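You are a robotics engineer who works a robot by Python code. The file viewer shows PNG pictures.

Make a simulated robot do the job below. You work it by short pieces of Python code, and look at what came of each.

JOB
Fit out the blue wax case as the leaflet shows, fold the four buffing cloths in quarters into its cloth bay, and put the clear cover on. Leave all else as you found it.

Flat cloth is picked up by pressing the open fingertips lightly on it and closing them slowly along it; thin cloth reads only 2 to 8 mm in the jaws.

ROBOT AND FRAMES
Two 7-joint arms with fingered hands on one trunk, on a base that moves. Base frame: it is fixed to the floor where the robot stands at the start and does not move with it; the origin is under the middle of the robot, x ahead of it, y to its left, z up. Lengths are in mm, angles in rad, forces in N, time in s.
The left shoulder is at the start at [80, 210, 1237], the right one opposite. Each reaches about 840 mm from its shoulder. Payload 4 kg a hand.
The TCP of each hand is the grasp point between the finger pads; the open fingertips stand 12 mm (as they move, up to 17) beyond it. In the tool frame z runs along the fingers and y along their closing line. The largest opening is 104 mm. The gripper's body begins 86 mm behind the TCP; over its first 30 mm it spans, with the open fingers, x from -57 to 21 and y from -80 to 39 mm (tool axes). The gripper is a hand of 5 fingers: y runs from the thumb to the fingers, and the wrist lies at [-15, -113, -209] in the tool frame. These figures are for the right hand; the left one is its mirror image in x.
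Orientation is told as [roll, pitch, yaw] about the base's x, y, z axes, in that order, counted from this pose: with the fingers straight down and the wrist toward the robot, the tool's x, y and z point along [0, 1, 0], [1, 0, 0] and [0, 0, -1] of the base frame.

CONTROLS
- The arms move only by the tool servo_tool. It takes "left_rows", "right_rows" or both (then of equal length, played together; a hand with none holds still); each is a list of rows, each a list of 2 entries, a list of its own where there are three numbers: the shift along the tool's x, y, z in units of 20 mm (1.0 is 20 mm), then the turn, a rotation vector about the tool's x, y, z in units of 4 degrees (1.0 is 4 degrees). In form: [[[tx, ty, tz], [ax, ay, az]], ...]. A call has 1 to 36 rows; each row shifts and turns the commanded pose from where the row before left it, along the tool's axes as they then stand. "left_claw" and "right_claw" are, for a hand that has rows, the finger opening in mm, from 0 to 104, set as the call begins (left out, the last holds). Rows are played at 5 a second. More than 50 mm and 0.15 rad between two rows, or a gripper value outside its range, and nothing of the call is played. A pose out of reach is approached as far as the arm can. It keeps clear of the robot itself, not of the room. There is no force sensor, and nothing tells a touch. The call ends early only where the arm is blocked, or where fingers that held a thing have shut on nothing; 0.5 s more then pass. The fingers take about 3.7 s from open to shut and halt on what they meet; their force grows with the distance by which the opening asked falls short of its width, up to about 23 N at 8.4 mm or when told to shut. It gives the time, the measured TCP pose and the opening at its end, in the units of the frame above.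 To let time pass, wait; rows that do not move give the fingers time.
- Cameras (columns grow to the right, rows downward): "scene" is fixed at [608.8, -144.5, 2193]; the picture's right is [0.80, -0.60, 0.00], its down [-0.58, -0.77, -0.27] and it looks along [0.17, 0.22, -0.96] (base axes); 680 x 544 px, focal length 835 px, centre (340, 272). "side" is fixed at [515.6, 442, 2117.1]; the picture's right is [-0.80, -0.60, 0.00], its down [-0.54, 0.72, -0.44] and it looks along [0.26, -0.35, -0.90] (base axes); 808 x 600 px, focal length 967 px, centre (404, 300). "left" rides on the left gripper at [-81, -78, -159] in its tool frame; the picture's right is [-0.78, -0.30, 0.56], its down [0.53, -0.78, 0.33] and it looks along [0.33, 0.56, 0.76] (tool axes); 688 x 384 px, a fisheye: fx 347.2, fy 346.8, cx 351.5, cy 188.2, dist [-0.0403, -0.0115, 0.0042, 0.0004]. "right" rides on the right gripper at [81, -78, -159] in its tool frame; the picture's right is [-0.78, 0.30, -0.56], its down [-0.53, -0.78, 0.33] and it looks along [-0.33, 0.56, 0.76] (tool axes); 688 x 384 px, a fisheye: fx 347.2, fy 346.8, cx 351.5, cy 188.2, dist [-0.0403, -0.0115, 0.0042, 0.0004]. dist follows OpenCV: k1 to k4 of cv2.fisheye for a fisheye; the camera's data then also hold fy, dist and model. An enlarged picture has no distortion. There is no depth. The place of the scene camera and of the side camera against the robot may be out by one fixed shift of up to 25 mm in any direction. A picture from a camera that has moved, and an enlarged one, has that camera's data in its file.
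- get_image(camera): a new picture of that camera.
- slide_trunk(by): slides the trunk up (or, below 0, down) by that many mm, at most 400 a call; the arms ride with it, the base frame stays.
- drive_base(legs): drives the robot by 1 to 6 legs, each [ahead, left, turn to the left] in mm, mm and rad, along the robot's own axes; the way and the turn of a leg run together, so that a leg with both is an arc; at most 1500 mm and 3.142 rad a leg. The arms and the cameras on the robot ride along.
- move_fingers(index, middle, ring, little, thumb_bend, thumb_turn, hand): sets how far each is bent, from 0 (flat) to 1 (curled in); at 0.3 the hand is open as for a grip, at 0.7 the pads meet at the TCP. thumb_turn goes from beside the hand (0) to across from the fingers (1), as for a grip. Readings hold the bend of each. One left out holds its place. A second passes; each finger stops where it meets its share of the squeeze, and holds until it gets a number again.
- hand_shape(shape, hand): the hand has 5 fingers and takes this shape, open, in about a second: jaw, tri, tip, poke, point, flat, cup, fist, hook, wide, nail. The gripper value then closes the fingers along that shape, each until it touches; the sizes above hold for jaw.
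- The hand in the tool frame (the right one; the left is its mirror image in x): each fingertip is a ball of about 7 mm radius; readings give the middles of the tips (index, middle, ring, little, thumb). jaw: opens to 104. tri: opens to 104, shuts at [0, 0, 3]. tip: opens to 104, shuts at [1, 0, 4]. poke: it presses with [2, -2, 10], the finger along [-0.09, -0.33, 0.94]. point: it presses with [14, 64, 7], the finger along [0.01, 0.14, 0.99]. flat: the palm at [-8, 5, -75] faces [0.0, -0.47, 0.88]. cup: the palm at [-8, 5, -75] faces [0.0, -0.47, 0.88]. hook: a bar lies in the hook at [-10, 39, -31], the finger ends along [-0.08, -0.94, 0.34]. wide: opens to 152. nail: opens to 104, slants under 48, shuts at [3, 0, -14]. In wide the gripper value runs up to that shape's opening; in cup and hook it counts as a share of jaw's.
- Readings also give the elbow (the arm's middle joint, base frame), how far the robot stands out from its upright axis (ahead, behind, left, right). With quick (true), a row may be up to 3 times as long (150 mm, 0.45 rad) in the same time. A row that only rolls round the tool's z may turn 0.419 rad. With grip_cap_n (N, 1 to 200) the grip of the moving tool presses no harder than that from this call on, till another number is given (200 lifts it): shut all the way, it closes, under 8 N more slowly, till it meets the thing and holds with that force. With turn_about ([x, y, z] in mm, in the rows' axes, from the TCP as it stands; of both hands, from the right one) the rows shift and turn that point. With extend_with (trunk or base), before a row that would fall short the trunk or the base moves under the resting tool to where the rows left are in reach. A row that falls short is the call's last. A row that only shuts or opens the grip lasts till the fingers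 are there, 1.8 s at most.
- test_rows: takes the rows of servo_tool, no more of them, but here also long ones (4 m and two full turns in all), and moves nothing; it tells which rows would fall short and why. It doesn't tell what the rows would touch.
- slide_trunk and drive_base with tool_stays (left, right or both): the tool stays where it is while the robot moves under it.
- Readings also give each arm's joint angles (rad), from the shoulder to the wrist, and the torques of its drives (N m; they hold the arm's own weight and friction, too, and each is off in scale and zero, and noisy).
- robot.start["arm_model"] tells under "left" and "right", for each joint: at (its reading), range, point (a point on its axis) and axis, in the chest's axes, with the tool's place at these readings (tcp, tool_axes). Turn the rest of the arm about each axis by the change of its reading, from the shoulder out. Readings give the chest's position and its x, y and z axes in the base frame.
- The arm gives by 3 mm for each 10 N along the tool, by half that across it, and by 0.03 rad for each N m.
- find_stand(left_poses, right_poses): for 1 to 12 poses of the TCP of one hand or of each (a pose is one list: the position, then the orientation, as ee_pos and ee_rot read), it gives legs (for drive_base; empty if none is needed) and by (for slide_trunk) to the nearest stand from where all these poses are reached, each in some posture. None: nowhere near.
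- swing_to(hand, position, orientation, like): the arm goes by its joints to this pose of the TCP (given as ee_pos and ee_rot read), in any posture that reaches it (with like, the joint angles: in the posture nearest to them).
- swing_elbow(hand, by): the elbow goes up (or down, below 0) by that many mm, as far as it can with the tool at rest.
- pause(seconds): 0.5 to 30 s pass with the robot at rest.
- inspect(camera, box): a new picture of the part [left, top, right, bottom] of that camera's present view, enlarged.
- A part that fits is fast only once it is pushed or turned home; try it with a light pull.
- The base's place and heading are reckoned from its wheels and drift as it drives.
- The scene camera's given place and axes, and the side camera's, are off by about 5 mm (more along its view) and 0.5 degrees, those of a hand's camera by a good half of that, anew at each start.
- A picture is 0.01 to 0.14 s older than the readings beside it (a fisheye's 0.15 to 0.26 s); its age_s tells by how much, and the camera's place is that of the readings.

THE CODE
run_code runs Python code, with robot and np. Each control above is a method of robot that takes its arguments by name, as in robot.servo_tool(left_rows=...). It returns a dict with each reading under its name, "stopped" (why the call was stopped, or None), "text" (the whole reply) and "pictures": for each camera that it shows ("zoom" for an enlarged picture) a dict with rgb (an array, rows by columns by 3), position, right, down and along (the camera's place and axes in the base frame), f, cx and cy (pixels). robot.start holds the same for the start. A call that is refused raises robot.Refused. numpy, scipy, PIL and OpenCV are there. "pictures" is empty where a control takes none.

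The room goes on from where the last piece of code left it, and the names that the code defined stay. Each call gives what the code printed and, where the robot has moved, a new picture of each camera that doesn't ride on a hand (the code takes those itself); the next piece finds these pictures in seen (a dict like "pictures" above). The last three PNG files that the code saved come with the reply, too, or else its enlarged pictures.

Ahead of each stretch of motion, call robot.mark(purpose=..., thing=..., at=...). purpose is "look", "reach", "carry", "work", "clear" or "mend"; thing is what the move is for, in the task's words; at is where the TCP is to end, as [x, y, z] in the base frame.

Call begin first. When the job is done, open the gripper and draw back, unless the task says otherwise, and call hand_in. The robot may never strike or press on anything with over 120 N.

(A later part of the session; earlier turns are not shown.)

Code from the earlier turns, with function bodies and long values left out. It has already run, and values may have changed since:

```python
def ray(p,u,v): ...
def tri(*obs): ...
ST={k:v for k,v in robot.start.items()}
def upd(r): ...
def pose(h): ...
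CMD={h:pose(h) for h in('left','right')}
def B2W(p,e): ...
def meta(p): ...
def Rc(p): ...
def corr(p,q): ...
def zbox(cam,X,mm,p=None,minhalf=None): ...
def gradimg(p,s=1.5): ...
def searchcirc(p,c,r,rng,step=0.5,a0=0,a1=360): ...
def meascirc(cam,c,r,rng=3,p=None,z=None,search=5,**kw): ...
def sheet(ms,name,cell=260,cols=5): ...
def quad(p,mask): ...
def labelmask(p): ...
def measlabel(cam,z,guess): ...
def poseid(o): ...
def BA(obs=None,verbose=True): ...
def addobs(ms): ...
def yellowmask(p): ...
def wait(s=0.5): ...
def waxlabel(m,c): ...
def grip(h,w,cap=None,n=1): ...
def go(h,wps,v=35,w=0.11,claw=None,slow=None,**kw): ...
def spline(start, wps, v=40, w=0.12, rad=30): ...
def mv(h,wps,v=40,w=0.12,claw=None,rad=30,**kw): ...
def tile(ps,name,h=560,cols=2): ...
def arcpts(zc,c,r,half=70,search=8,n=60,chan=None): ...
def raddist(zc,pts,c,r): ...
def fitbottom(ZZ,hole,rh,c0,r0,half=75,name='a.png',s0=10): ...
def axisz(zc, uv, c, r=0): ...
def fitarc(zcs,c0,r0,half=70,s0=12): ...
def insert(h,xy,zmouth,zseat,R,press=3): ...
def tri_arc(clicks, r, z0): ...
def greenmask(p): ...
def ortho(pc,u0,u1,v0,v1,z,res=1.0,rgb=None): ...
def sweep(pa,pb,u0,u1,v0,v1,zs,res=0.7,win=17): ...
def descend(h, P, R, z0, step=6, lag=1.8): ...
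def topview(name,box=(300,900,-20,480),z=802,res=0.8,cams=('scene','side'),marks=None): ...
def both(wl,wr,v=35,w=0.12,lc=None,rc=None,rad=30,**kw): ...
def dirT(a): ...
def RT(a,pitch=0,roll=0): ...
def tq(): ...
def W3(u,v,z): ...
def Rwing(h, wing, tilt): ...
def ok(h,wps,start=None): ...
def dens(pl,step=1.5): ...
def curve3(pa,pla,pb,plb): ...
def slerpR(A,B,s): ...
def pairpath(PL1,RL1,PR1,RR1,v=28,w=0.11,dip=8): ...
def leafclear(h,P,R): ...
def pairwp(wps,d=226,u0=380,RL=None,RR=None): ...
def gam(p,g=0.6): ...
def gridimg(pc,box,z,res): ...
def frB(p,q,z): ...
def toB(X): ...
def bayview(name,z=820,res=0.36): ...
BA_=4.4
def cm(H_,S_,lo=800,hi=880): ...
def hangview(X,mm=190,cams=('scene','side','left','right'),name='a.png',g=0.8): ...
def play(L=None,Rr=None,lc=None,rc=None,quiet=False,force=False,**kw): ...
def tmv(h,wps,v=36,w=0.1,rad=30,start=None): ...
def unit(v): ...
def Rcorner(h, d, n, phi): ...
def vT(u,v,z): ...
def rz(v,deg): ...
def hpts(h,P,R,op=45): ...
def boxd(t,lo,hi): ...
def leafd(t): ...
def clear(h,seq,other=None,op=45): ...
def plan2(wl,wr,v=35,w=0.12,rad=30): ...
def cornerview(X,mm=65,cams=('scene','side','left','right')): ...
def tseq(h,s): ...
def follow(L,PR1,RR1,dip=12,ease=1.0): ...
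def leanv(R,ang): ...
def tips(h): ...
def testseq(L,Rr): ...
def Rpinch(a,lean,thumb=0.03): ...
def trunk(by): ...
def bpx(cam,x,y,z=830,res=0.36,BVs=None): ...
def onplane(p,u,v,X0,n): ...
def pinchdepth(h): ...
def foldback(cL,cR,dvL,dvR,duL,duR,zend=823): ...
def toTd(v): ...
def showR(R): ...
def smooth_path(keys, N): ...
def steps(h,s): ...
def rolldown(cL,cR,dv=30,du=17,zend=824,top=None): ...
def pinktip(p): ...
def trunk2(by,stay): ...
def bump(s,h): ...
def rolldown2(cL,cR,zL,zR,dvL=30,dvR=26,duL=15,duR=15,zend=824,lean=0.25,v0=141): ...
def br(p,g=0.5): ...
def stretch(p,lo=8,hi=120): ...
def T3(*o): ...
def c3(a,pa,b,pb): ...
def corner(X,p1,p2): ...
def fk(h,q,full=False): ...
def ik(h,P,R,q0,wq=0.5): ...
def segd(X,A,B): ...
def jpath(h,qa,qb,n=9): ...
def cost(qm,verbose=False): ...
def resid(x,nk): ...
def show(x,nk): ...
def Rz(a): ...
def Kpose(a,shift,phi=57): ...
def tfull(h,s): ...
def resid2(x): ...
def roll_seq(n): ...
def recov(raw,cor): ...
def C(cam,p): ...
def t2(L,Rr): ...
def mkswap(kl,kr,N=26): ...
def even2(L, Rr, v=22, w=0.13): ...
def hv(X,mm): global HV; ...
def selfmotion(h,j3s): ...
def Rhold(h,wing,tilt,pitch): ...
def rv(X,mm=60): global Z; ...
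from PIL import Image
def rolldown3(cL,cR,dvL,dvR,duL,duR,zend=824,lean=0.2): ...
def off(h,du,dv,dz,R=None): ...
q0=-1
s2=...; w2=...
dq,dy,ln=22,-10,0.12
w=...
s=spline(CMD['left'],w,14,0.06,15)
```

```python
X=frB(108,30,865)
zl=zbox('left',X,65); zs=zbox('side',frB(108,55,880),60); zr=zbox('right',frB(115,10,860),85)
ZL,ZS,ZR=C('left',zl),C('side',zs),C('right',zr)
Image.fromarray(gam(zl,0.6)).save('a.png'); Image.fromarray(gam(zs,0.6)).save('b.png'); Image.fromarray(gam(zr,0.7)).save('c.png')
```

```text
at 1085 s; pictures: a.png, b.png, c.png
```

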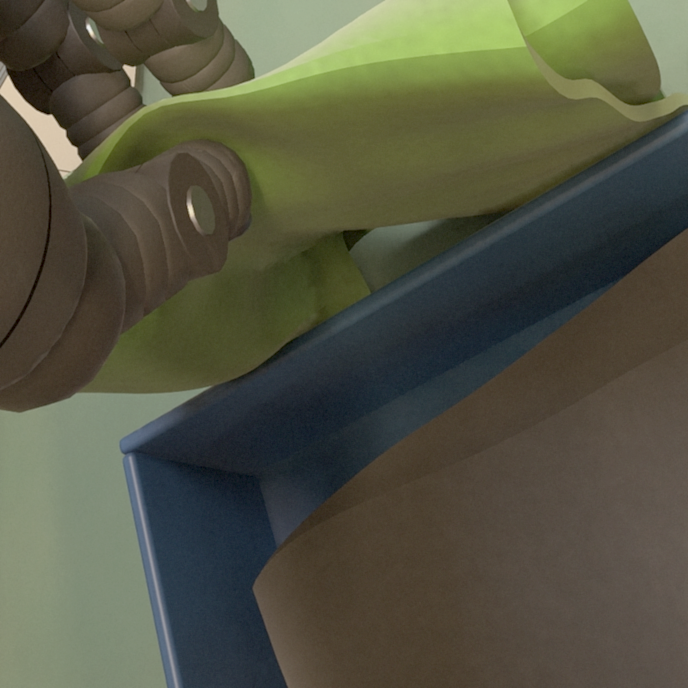

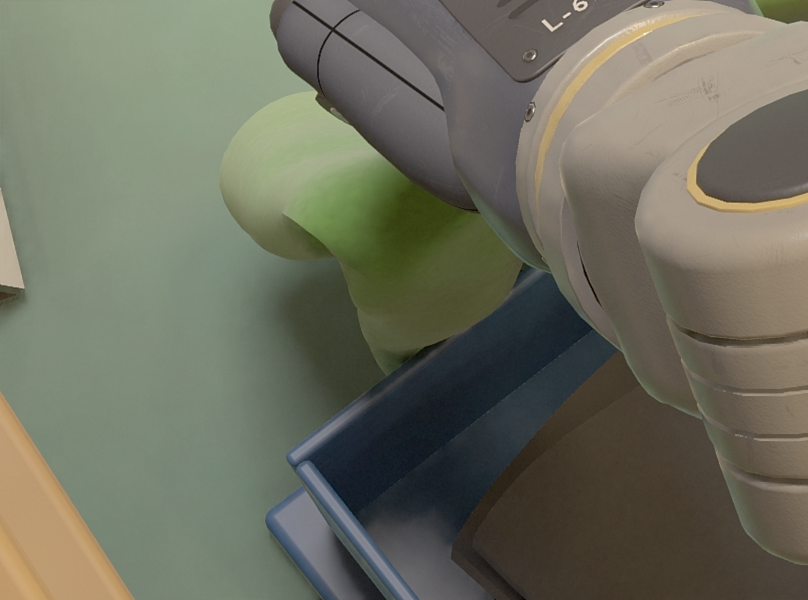

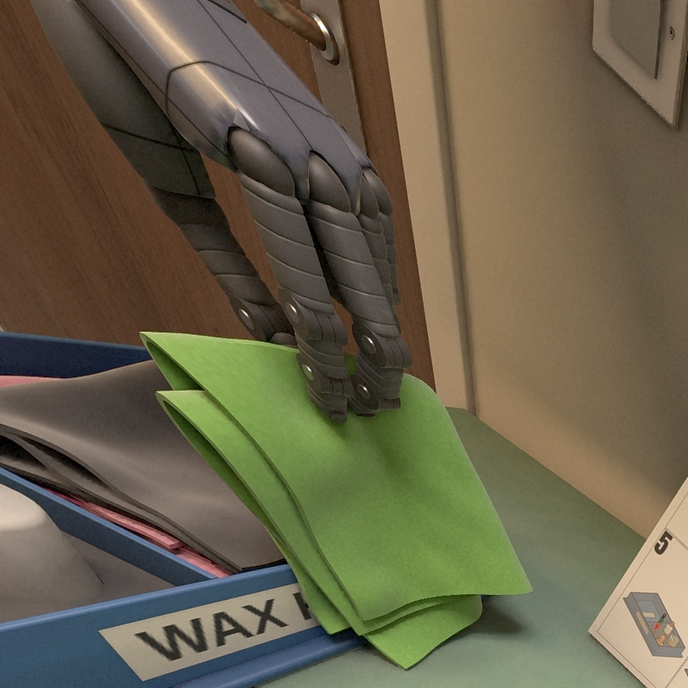

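```python
w2=[(frB(40,q0,930),RT(BA_,-0.2)),(frB(-28,q0,910),RT(BA_,-0.2))]
s=spline(CMD['left'],w2,14,0.06,15); print(len(s))
r=play(s,None)
print(ST['left_fingertips'])
hv(frB(40,0,875),130)
bv=bayview('c.png',z=865)
```

```text
11
t 1088.2 stopped: None
  left [775.5 246.4 909.4] [-0.003, -0.197, -0.208] grip 1.3
[[-9.5, 4.6, 4.3], [13.0, 3.4, 2.3], [24.6, -3.5, -65.4], [36.9, -6.2, -70.5], [1.1, -10.2, 2.2]]
at 1088 s; pictures: scene, side, a.png, b.png, c.png
```

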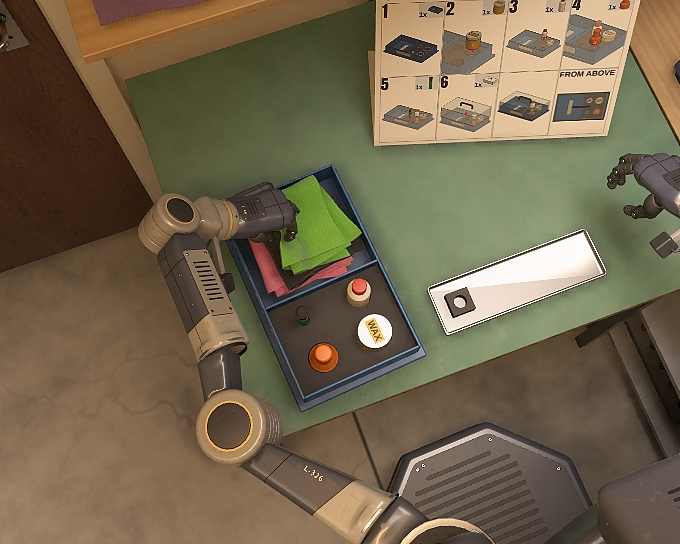

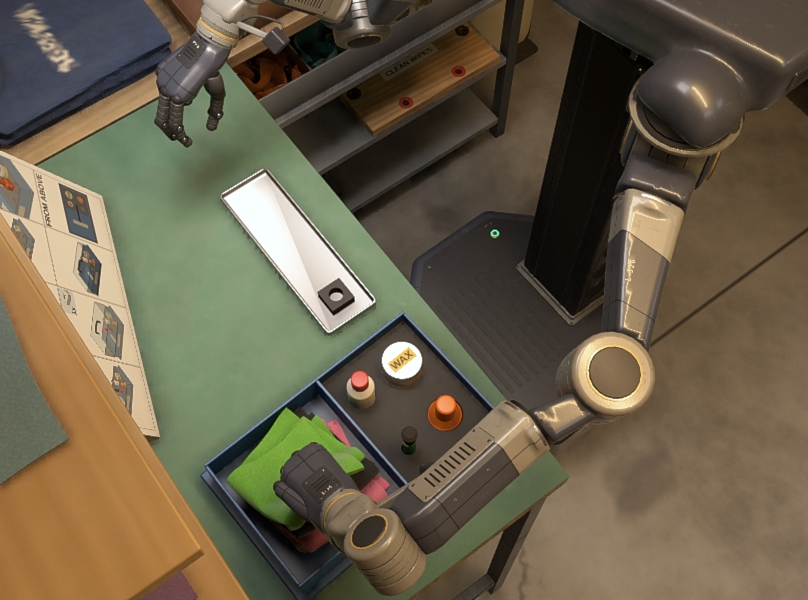

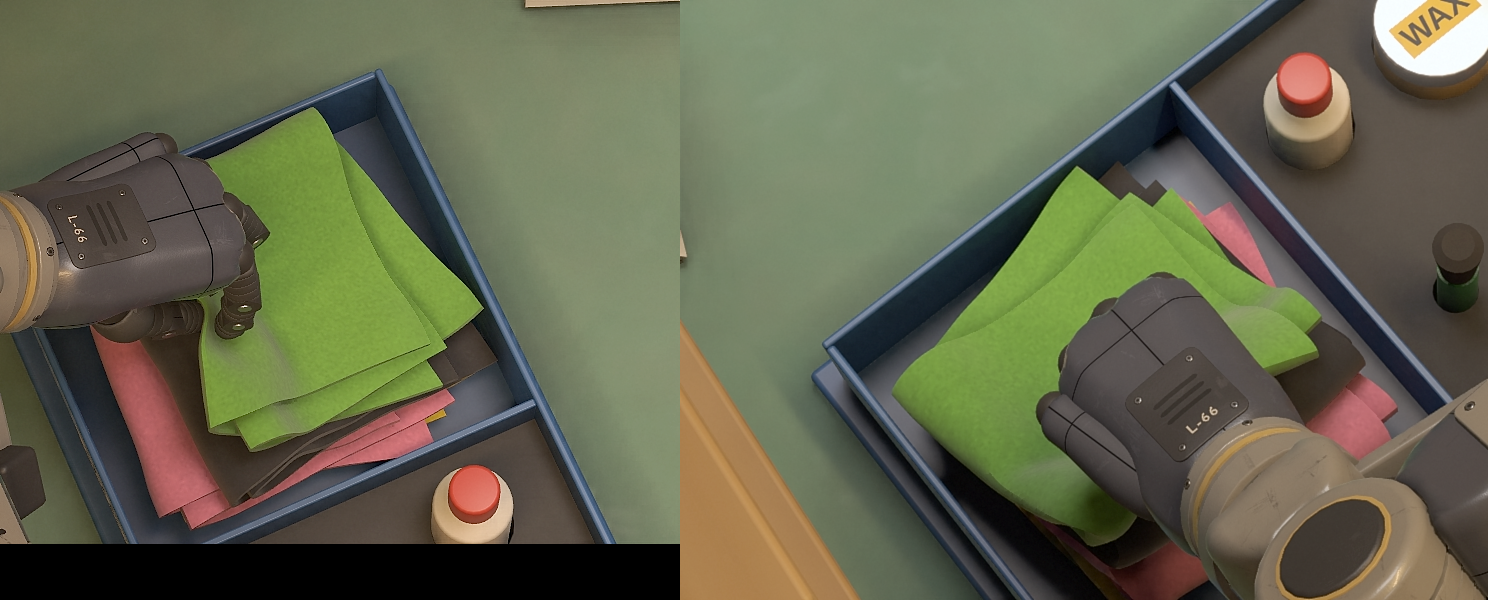

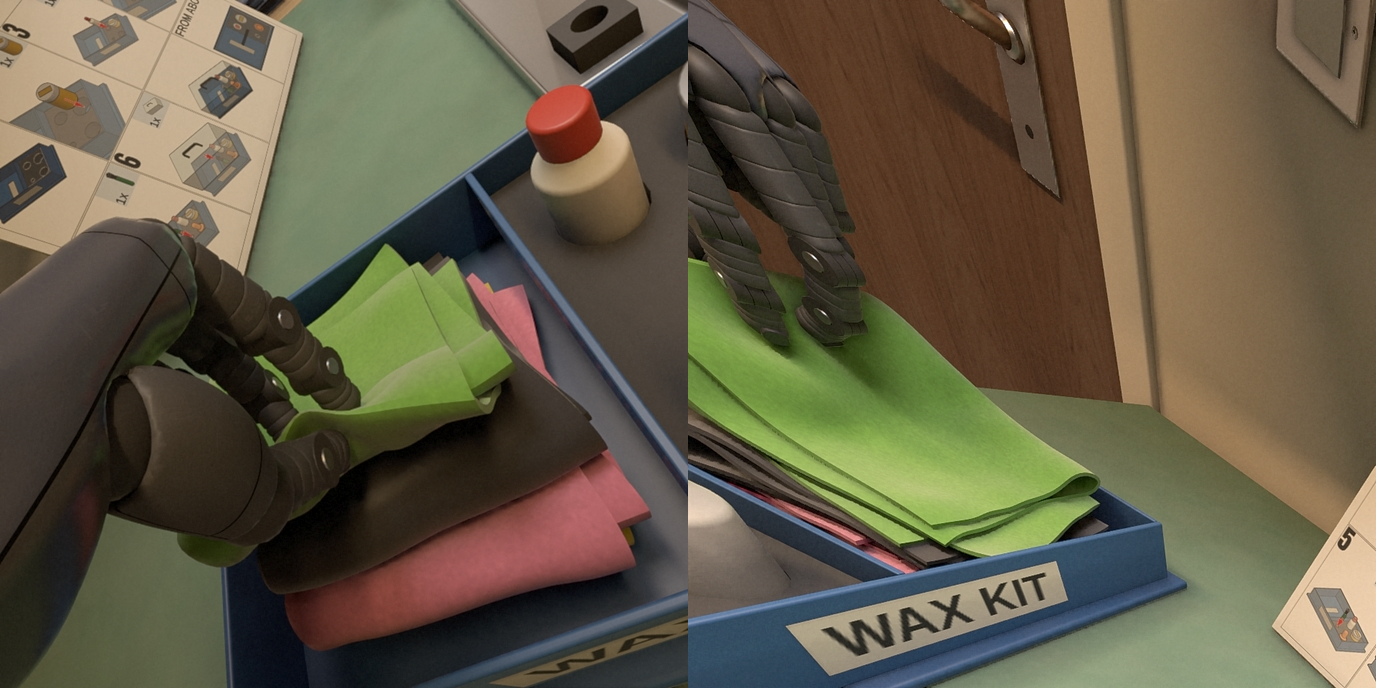

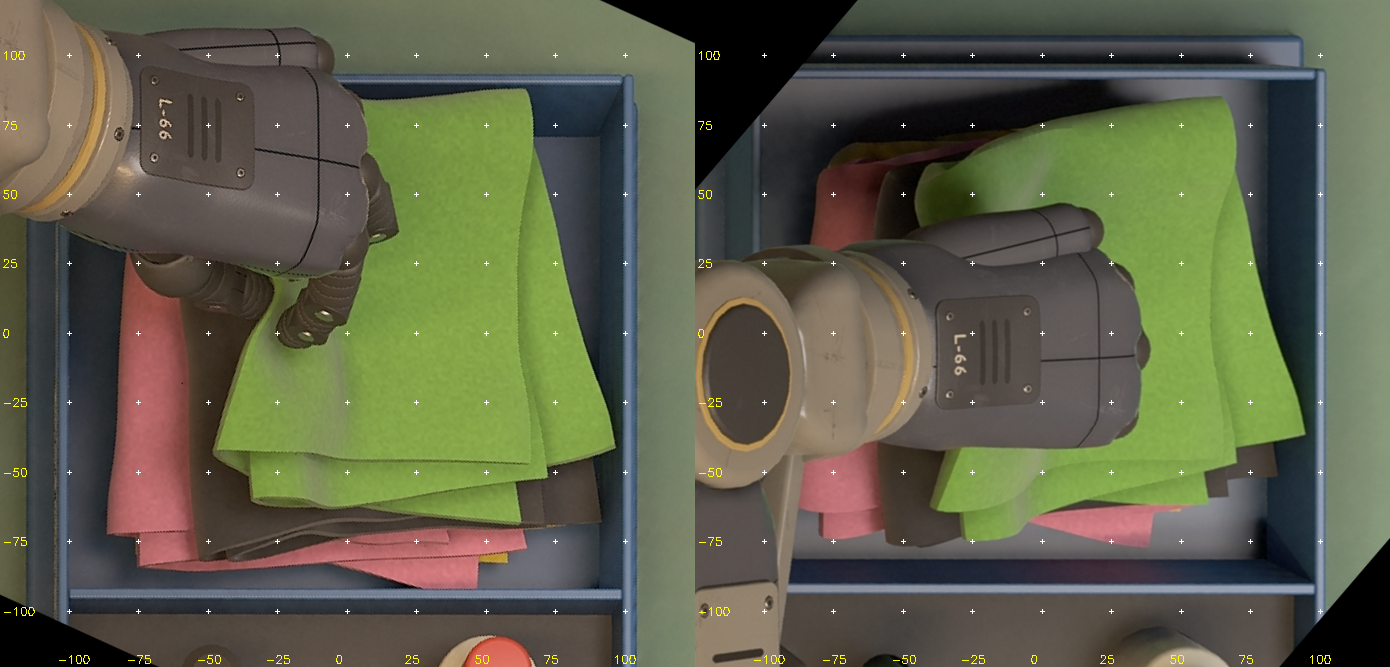

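```python
w2=[(frB(-40,q0-2,897),RT(BA_,-0.18)),(frB(-46,q0-3,886),RT(BA_,-0.17)),(frB(-49,q0-3,876),RT(BA_-1,-0.15))]
s=spline(CMD['left'],w2,9,0.06,6); print(len(s),clear('left',s,op=28))
r=play(s,None)
print(ST['left_fingertips'], toB(pose('left')[0]))
robot.mark(purpose='clear',thing='green buffing cloth',at=list(frB(-52,q0-3,915)))
r=grip('left',28,None,2)
s=[(frB(-49-i*0.5,q0-3,z),RT(BA_-1,-0.15)) for i,z in enumerate((880,887,896,906,915))]
r=play(s,None)
hv(frB(10,0,875),130)
bv=bayview('c.png',z=865)
```

```text
6 {'table': 58, 'case': 0, 'parts': 80}
t 1089.7 stopped: None
  left [754.7 248.3 875.3] [-0.002, -0.152, -0.232] grip 1.3
[[-9.5, 4.6, 4.3], [13.0, 3.4, 2.3], [24.6, -3.5, -65.4], [36.9, -6.2, -70.5], [1.1, -10.2, 2.2]] [-47.6   -3.81 875.3 ]
t 1090.9 None grip 28.6 [[-8.7, 20.7, 4.7], [9.4, 21.8, 4.0], [24.9, -7.3, -55.5], [37.3, -7.9, -61.9], [0.1, -21.2, 2.1]]
t 1092.3 stopped: None
  left [752.9 248.4 914.8] [-0.002, -0.15, -0.232] grip 28.4
at 1092 s; pictures: scene, side, a.png, b.png, c.png
```

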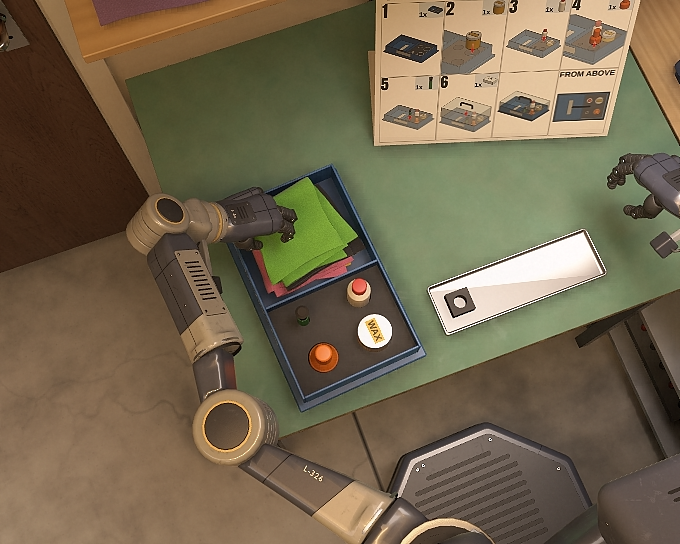

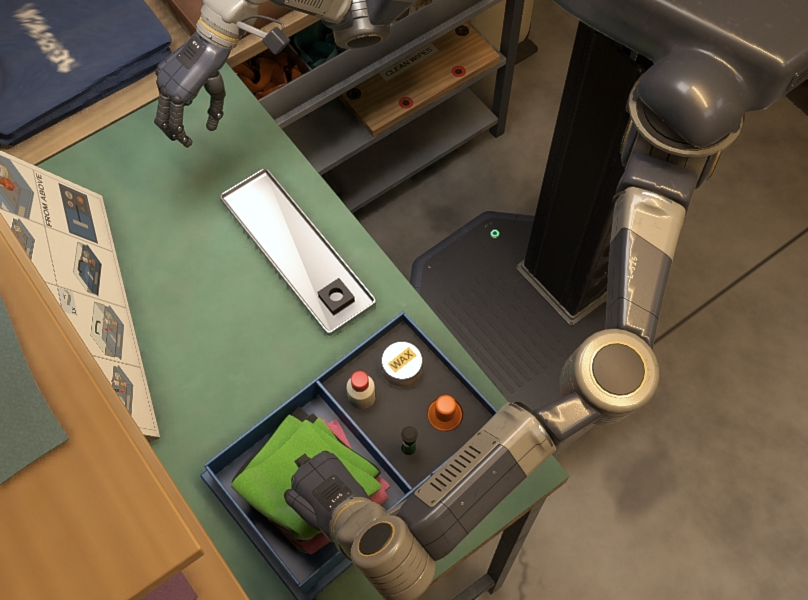

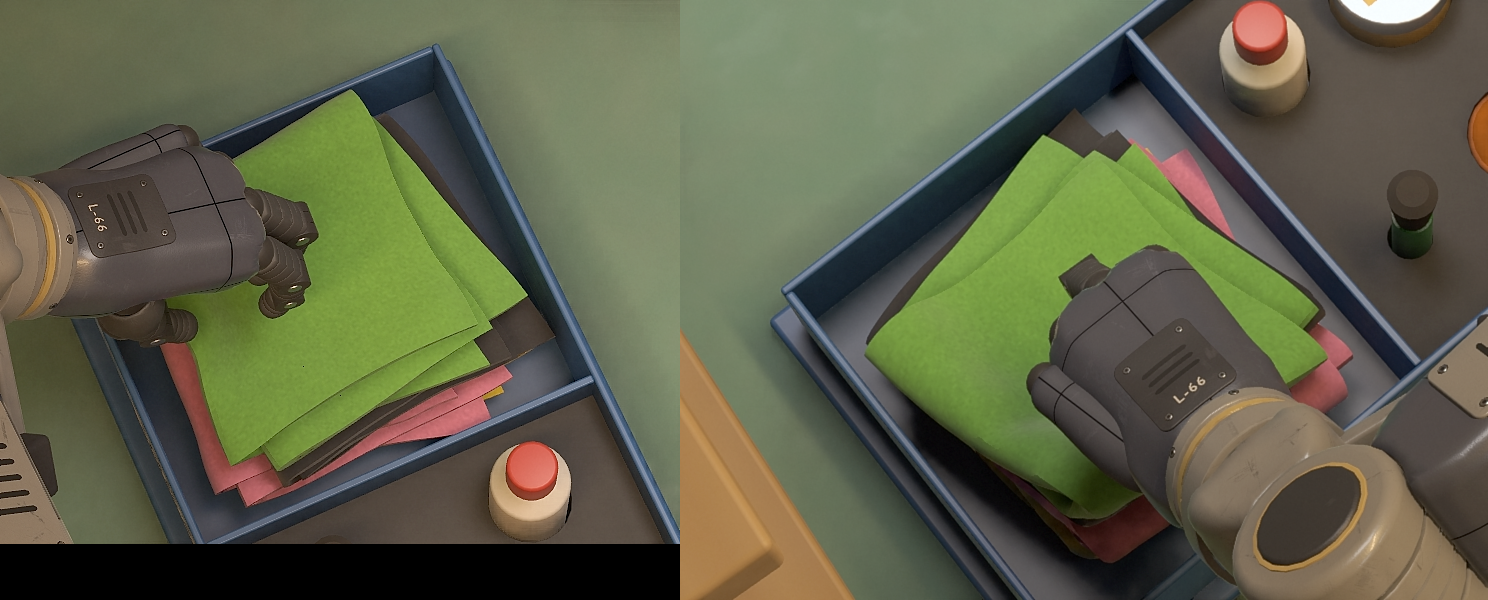

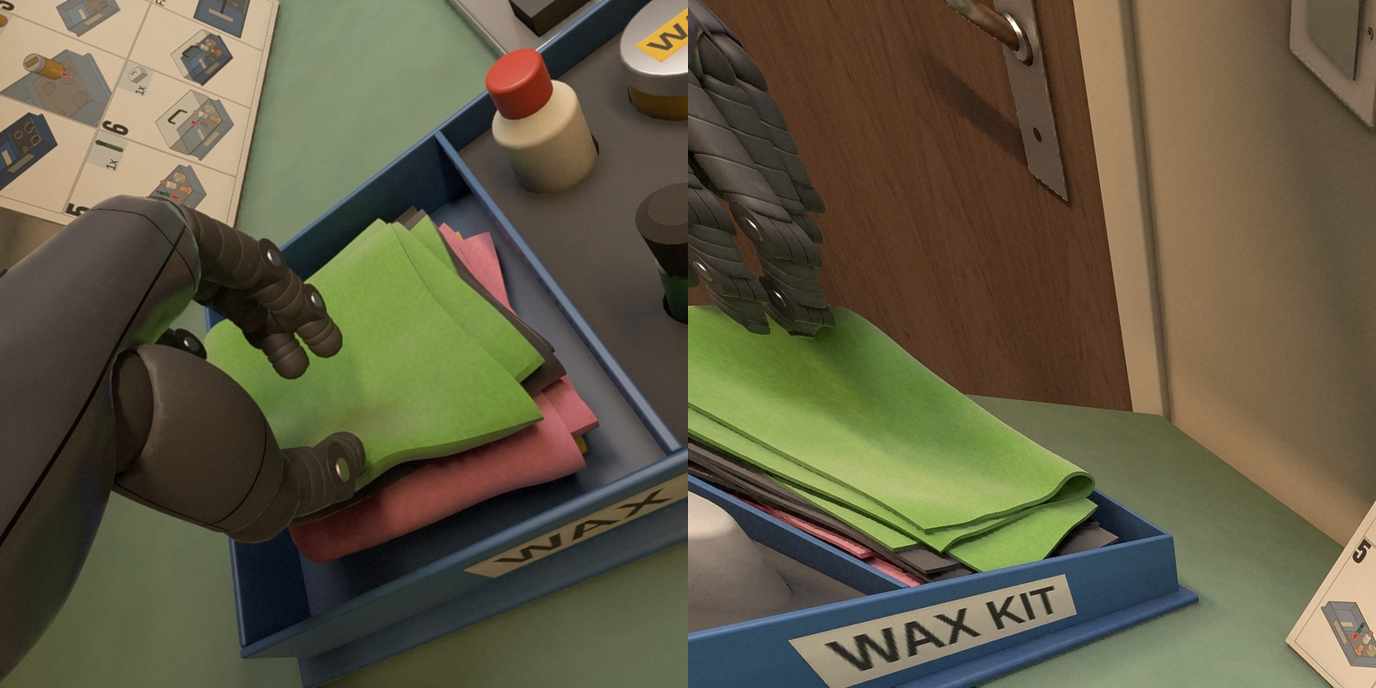

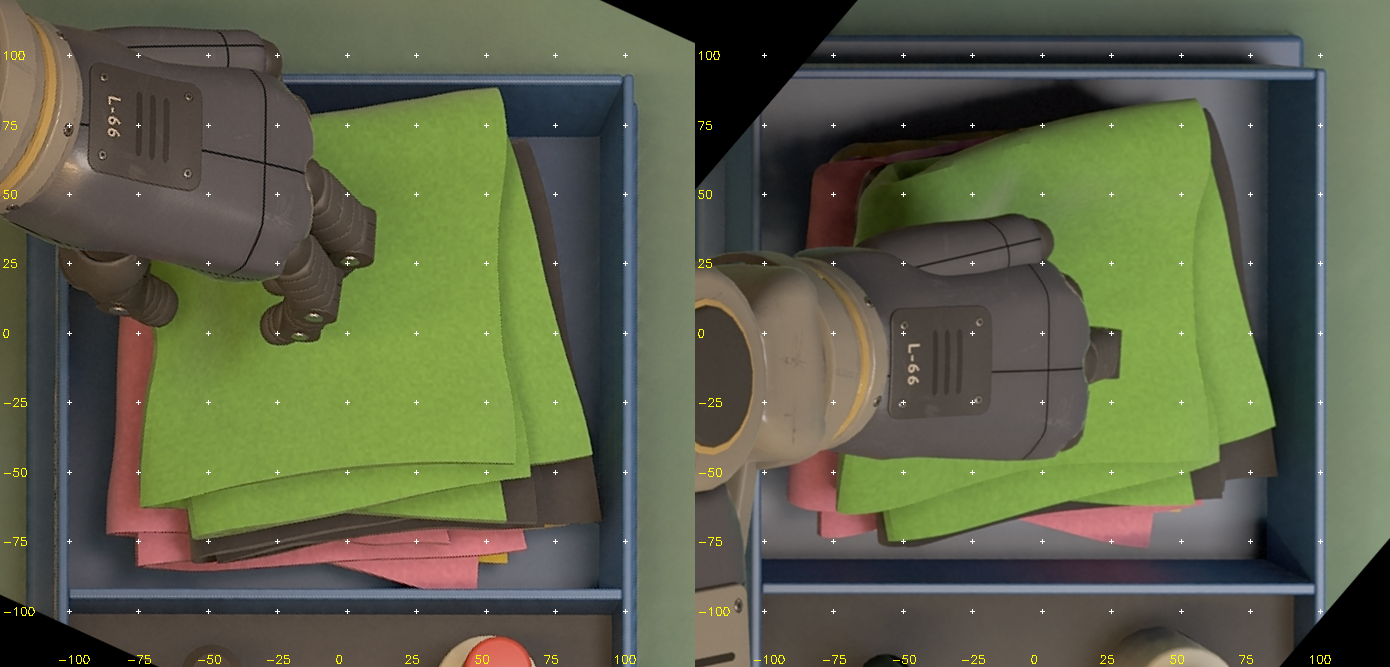

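```python
X=frB(55,-50,855)
za=zbox('scene',X,48); zb=zbox('side',X,48); zc=zbox('right',X,55); zd=zbox('left',X,50)
ZA,ZB,ZC,ZD=C('scene',za),C('side',zb),C('right',zc),C('left',zd)
Image.fromarray(np.hstack([np.pad(gam(za,0.7),((0,56),(0,0),(0,0))),gam(zb,0.7)])).save('a.png')
Image.fromarray(np.hstack([gam(zd,0.7),gam(zc,0.7)])).save('b.png')
print(za['rgb'].shape,zb['rgb'].shape,zc['rgb'].shape,zd['rgb'].shape)
```

```text
(544, 680, 3) (600, 808, 3) (688, 688, 3) (688, 688, 3)
at 1092 s; pictures: a.png, b.png
```

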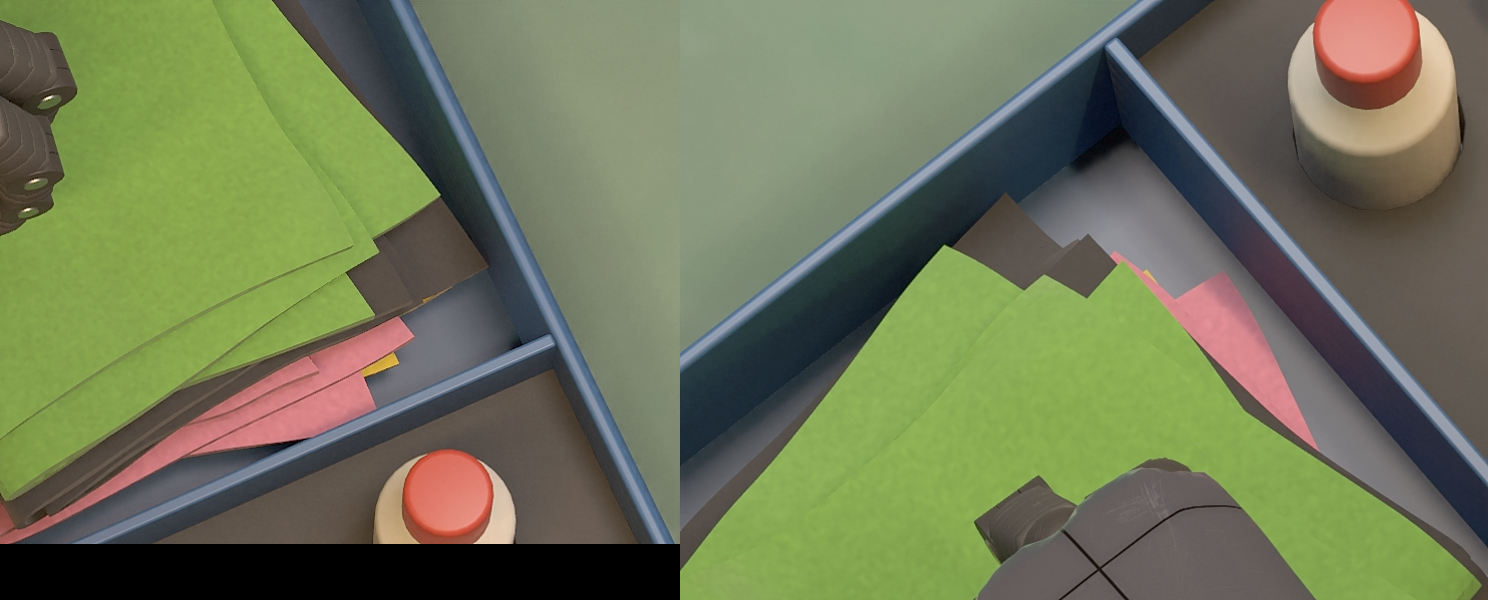

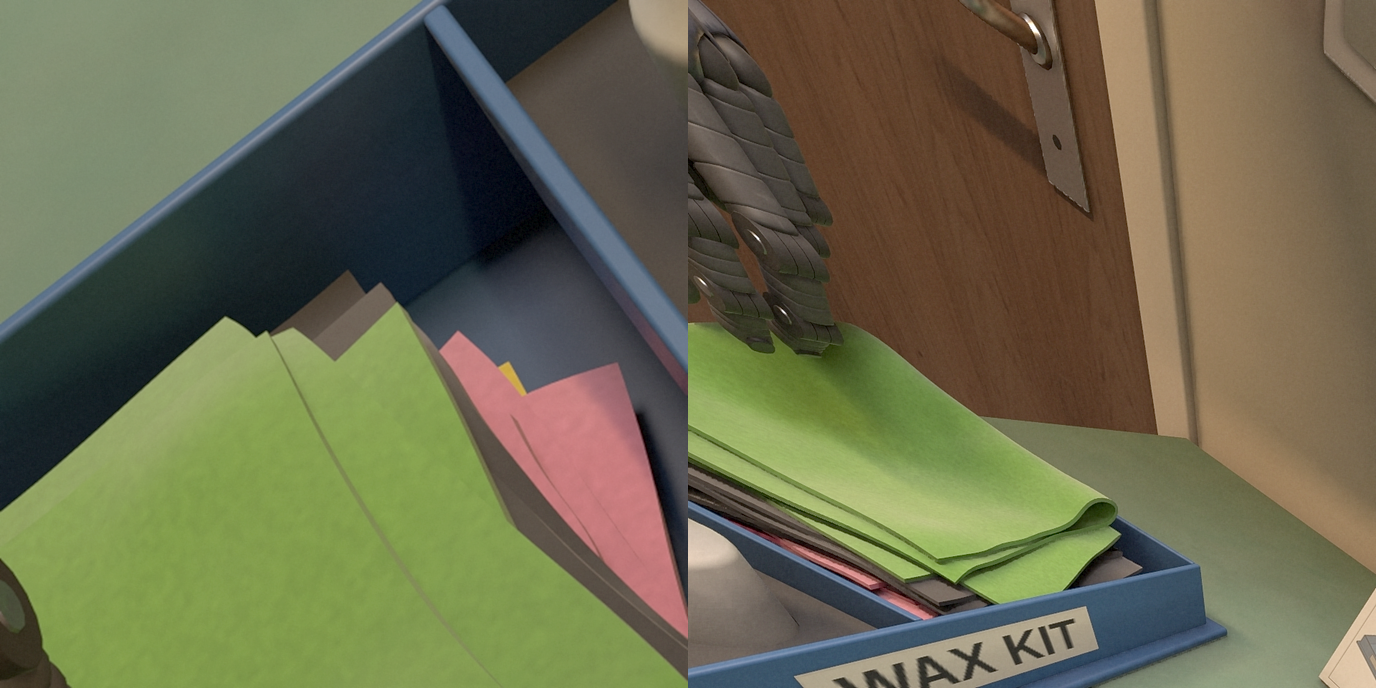

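```python
def B3(*o):
    X,e=tri(*o); print(toB(X).round(1),e.round(1)); return toB(X)
a=B3((ZA,441,194),(ZB,264,245),(ZD,226,317))
b=B3((ZA,378,253),(ZB,365,275),(ZD,290,329),(ZC,270,580))
c=B3((ZA,353,245),(ZD,268,331),(ZC,251,559))
d=B3((ZA,374,316),(ZB,442,261),(ZD,397,302),(ZC,217,580))
print('grey'); e=B3((ZA,488,266),(ZB,325,194),(ZD,347,270)); f=B3((ZA,413,300),(ZB,408,234),(ZD,380,283))
print(np.linalg.norm(a-d),np.linalg.norm(e-f))
print('pink');B3((ZA,414,336),(ZB,434,252),(ZD,457,331))
# highest point seen from right camera
for p_ in (-60,-40,-20):
    o,dv=ray(ZC,160,324); 
    t=np.linspace(200,900,1401); pts=np.array([toB(o+dv*k) for k in t]); i=np.argmin(abs(pts[:,0]-p_)); print(pts[i].round(0))
```

```text
[ 92.1 -36.2 841.7] [0.1 0.2 0.1]
[ 67.7 -47.2 853.1] [1.  0.6 0.3 1.4]
[ 61.3 -45.3 861.3] [0.6 0.5 0.4]
[ 59.3 -63.5 851.5] [0.6 0.4 0.9 0.5]
grey
[ 97.5 -56.8 828.4] [0.6 0.6 0.4]
[ 71.2 -62.3 846.5] [0.4 0.4 0.3]
43.79100921952096 32.43748854627955
pink
[ 69.8 -67.1 828.5] [0.4 0.4 0.3]
[-60.  52. 905.]
[-40.  38. 914.]
[-20.  24. 923.]
at 1092 s; pictures: none, as the robot has not moved
```

```python
Rk=RT(BA_+15,0.0)
robot.mark(purpose='reach',thing='green buffing cloth',at=list(frB(44,-60,862)))
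w=[(frB(-15,-25,922),slerpR(CMD['left'][1],Rk,0.5)),(frB(38,-58,905),Rk)]
s=spline(CMD['left'],w,22,0.1,20); print(len(s),tseq('left',s),clear('left',s,op=28))
r=play(s,None)
r=upd(robot.hand_shape(shape='poke',hand='left')); print(r['left_fingertips'])
P,R=pose('left')
print([toB(P+R@np.array(t)).round(1) for t in r['left_fingertips']])
hv(frB(45,-55,875),90)
```

```text
6 ok {'table': 90, 'case': 31, 'parts': 33}
t 1094.3 stopped: None
  left [828.7 176.6 904.7] [-0.003, 0.002, 0.047] grip 28.4
[[-1.4, 8.6, 4.3], [9.2, -2.9, -45.2], [25.3, -7.1, -48.6], [38.4, -9.3, -56.7], [-36.7, 39.5, -31.3]]
[array([ 48.1, -57.2, 900.6]), array([ 34.3, -49.8, 950.1]), array([ 26.1, -35.3, 953.4]), array([ 20.6, -23.1, 961.5]), array([ 87. , -83.3, 936.2])]
at 1096 s; pictures: scene, side, a.png, b.png
```

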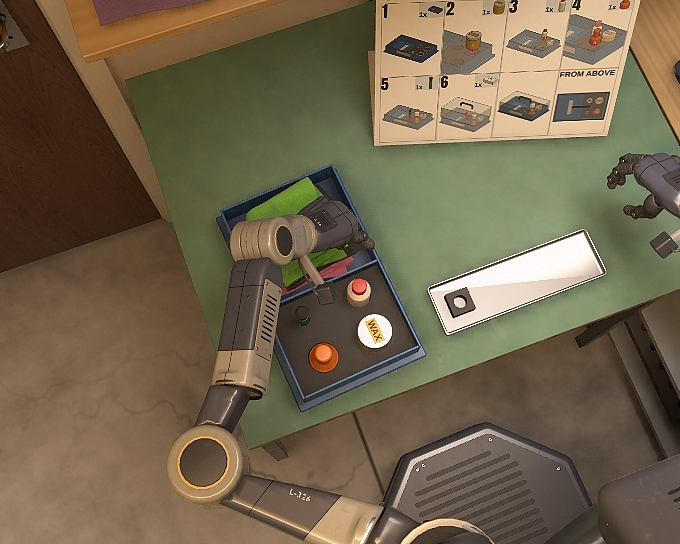

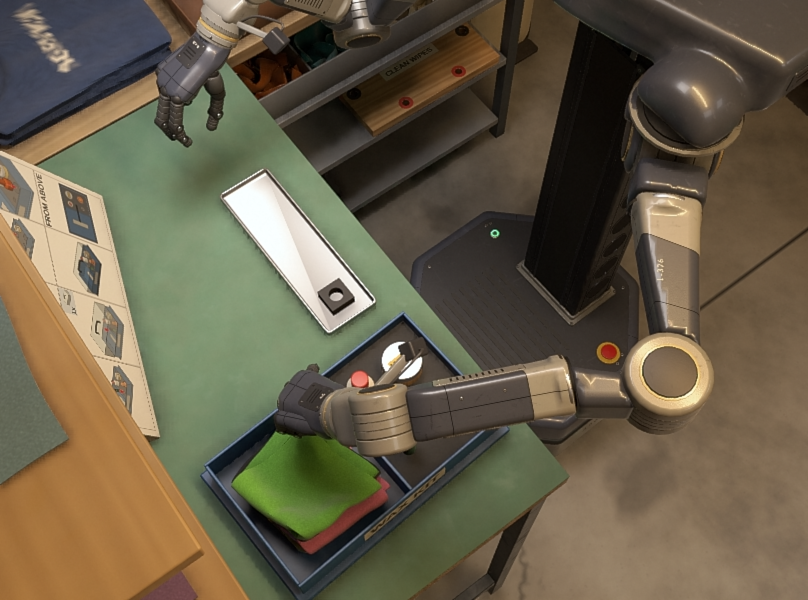

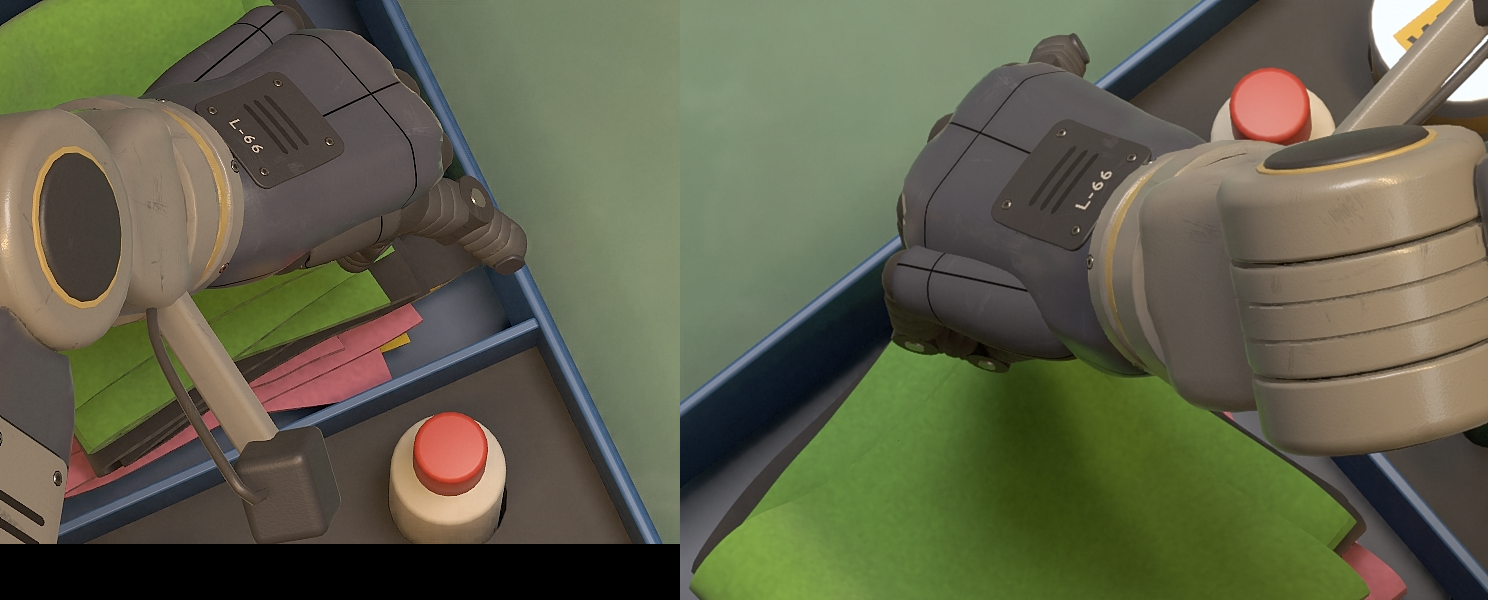

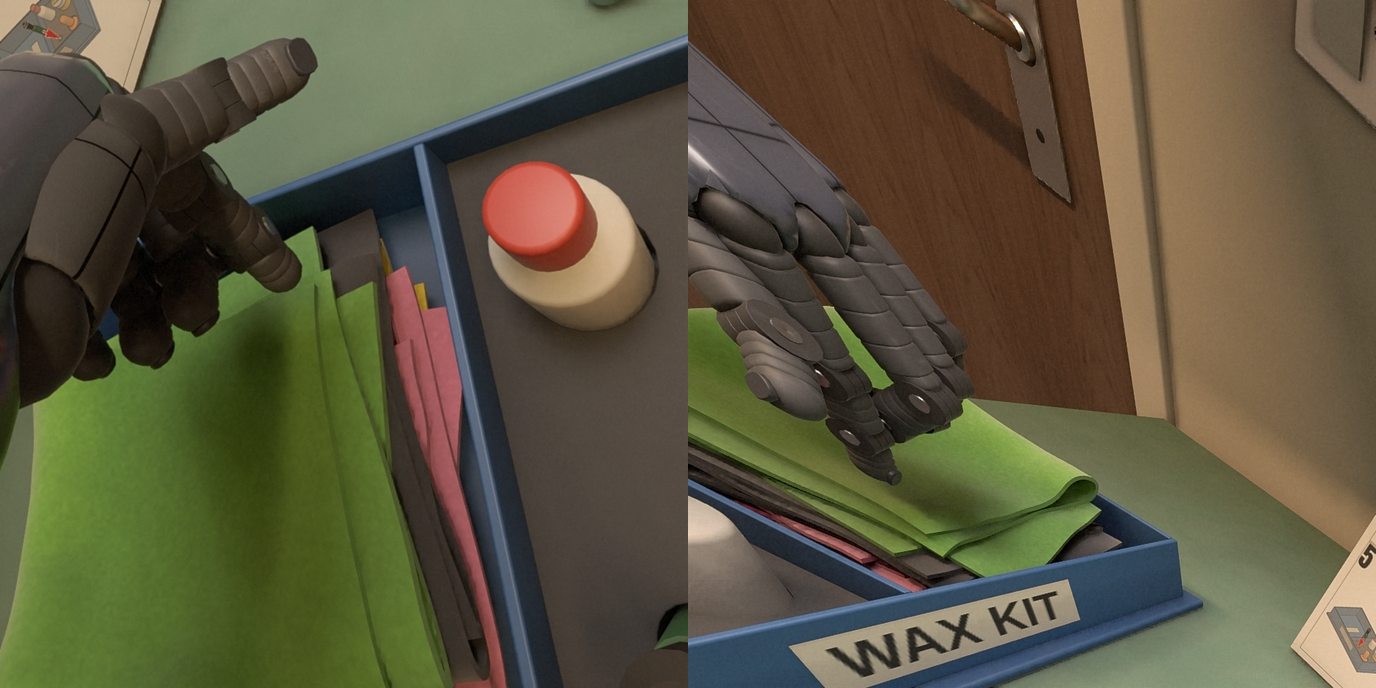

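```python
r=upd(robot.pause(seconds=0.7)); print(r['left_fingertips']); print({k:v for k,v in r.items() if 'left' in k and k not in('left_fingertips',)})
hv(frB(45,-55,875),90)
```

```text
[[-2.5, 2.7, 4.2], [8.7, -3.9, -46.9], [24.7, -7.1, -55.2], [37.1, -8.4, -61.9], [-10.7, -1.1, -40.8]]
{'left_ee_pos': [828.4, 176.8, 904.9], 'left_ee_rot': [-0.003, 0.002, 0.047], 'left_grip_width': 0.0, 'left_shape': 'poke', 'left_bend': [0.71, 0.93, 0.95, 0.96, 1.0, 0.94], 'left_joint angles': [0.703, 1.487, -1.637, 1.194, 2.023, -1.042, -0.929], 'left_joint torques': [0.01, 14.37, 5.57, 0.96, 0.68, 0.4, 0.13], 'left_elbow': [494.0, -19.0, 1142.0], 'trunk travel left (down, up)': [-541.0, 299.0]}
at 1097 s; pictures: scene, side, a.png, b.png
```

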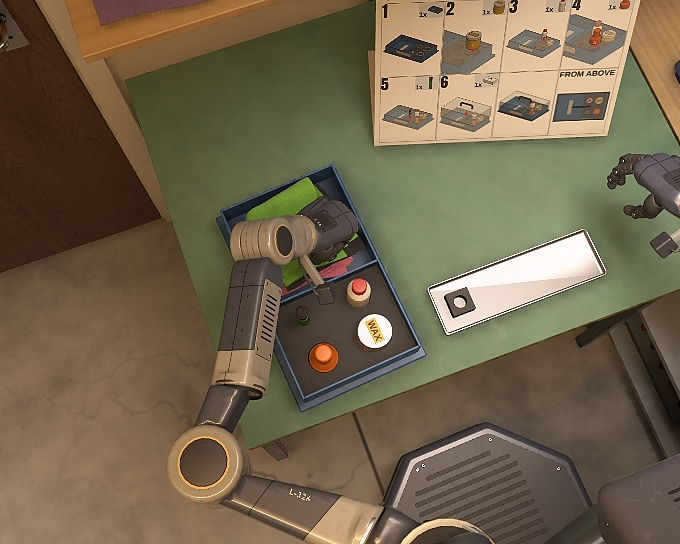

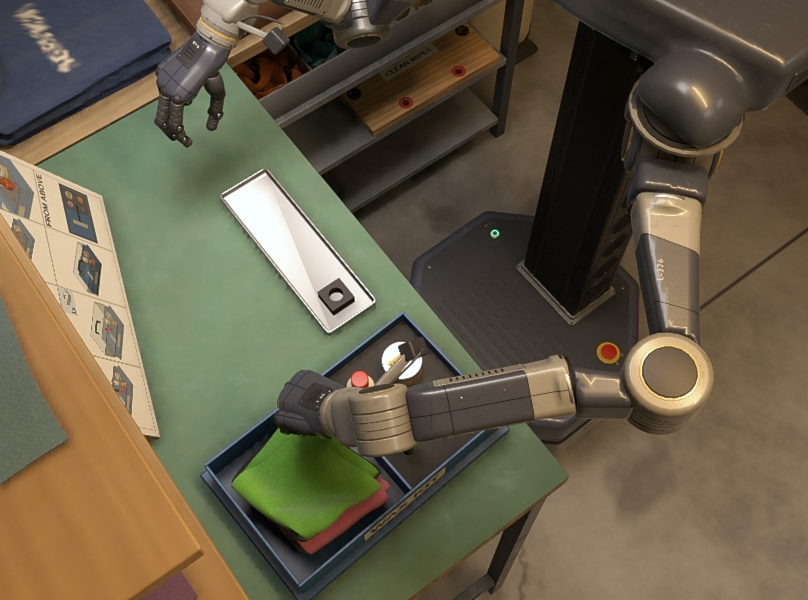

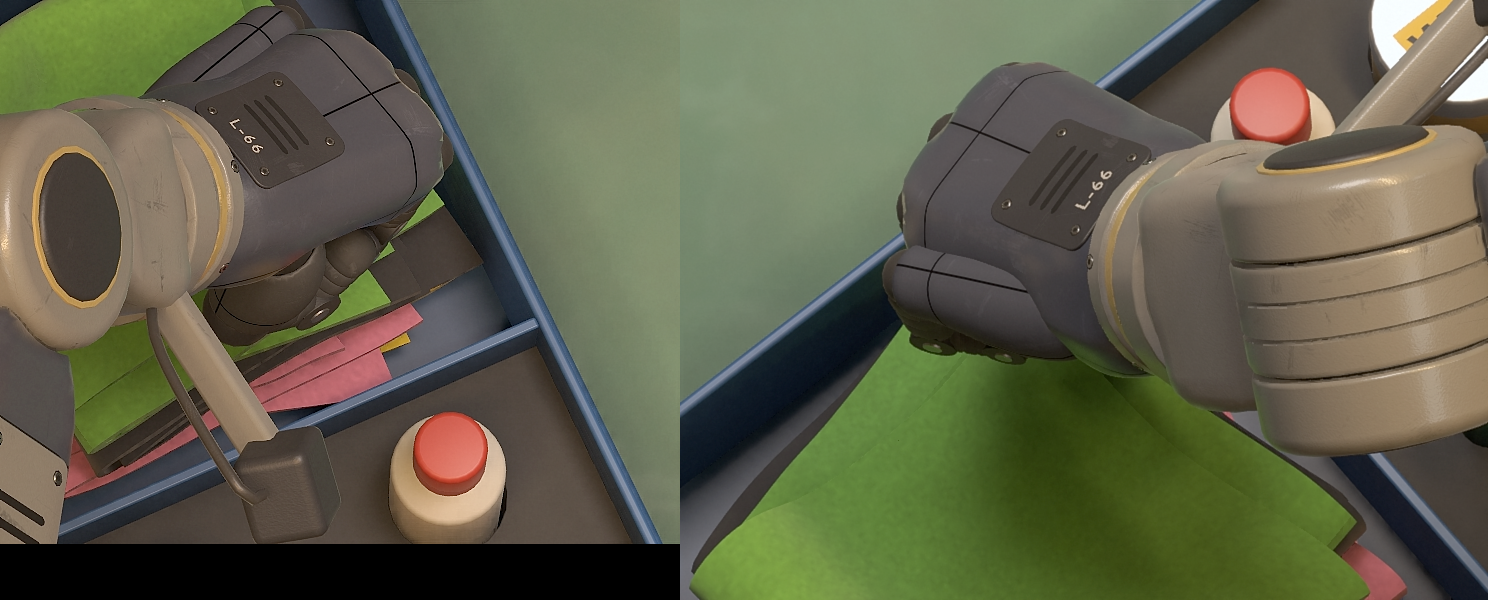

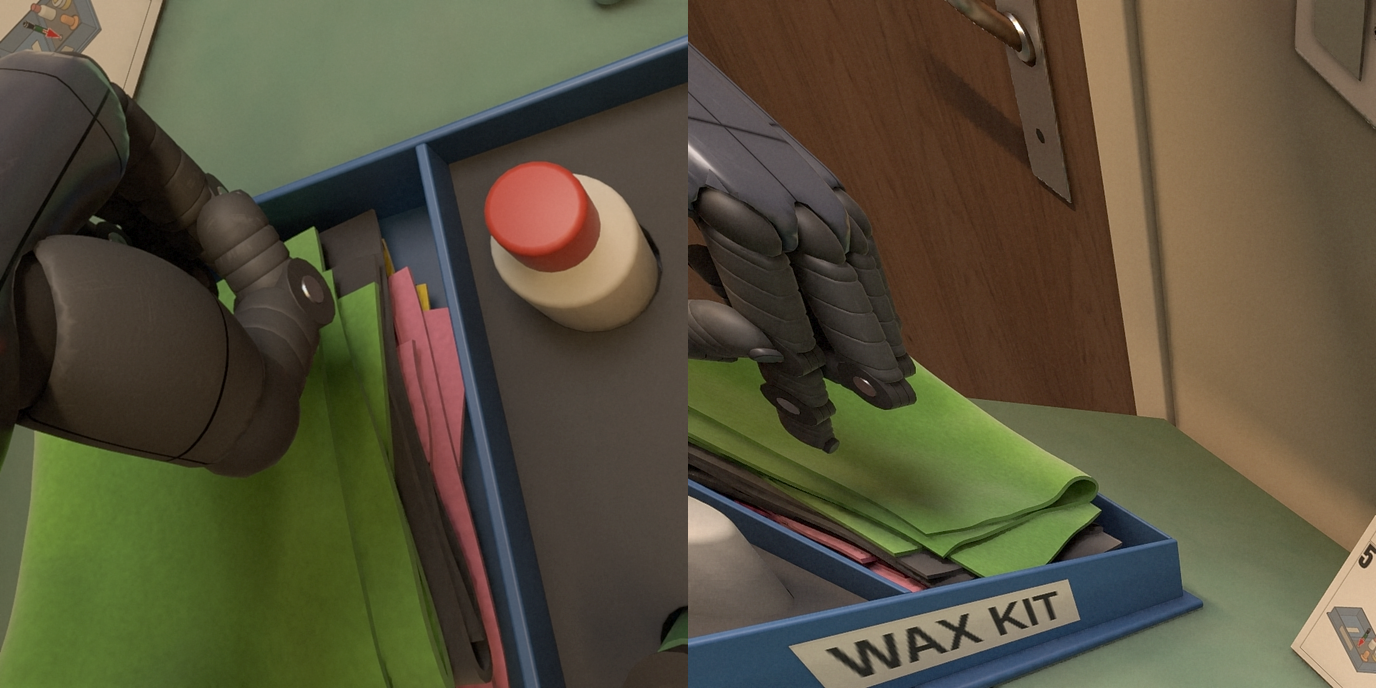

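```python
tipo=np.array([-2.5,2.7,4.2])
errB=toB(pose('left')[0])-toB(CMD['left'][0]); print(errB)
def tipP(p,q,z,R=Rk): return (frB(p-errB[0],q-errB[1],z)-R@tipo,R)
s=[tipP(43,-59.5,z) for z in (890,877,867,861)]+[tipP(44,-59.5,857.5)]
robot.mark(purpose='work',thing='green buffing cloth',at=list(tipP(68,-57,855)[0]))
s+=[tipP(*x) for x in ((48,-59.5,857),(53,-59.2,856.4),(58,-58.6,855.8),(63,-58,855.2),(67,-57.5,854.8))]
r=play(s,None)
P,R=pose('left'); print(toB(P+R@np.array(r['left_fingertips'][0])))
hv(frB(55,-55,860),70)
```

```text
[ 1.53 -0.14 -0.1 ]
t 1099.0 stopped: None
  left [853.2 174.6 859. ] [-0.003, 0.002, 0.047] grip 0.0
[ 63.42 -57.87 855.81]
at 1099 s; pictures: scene, side, a.png, b.png
```

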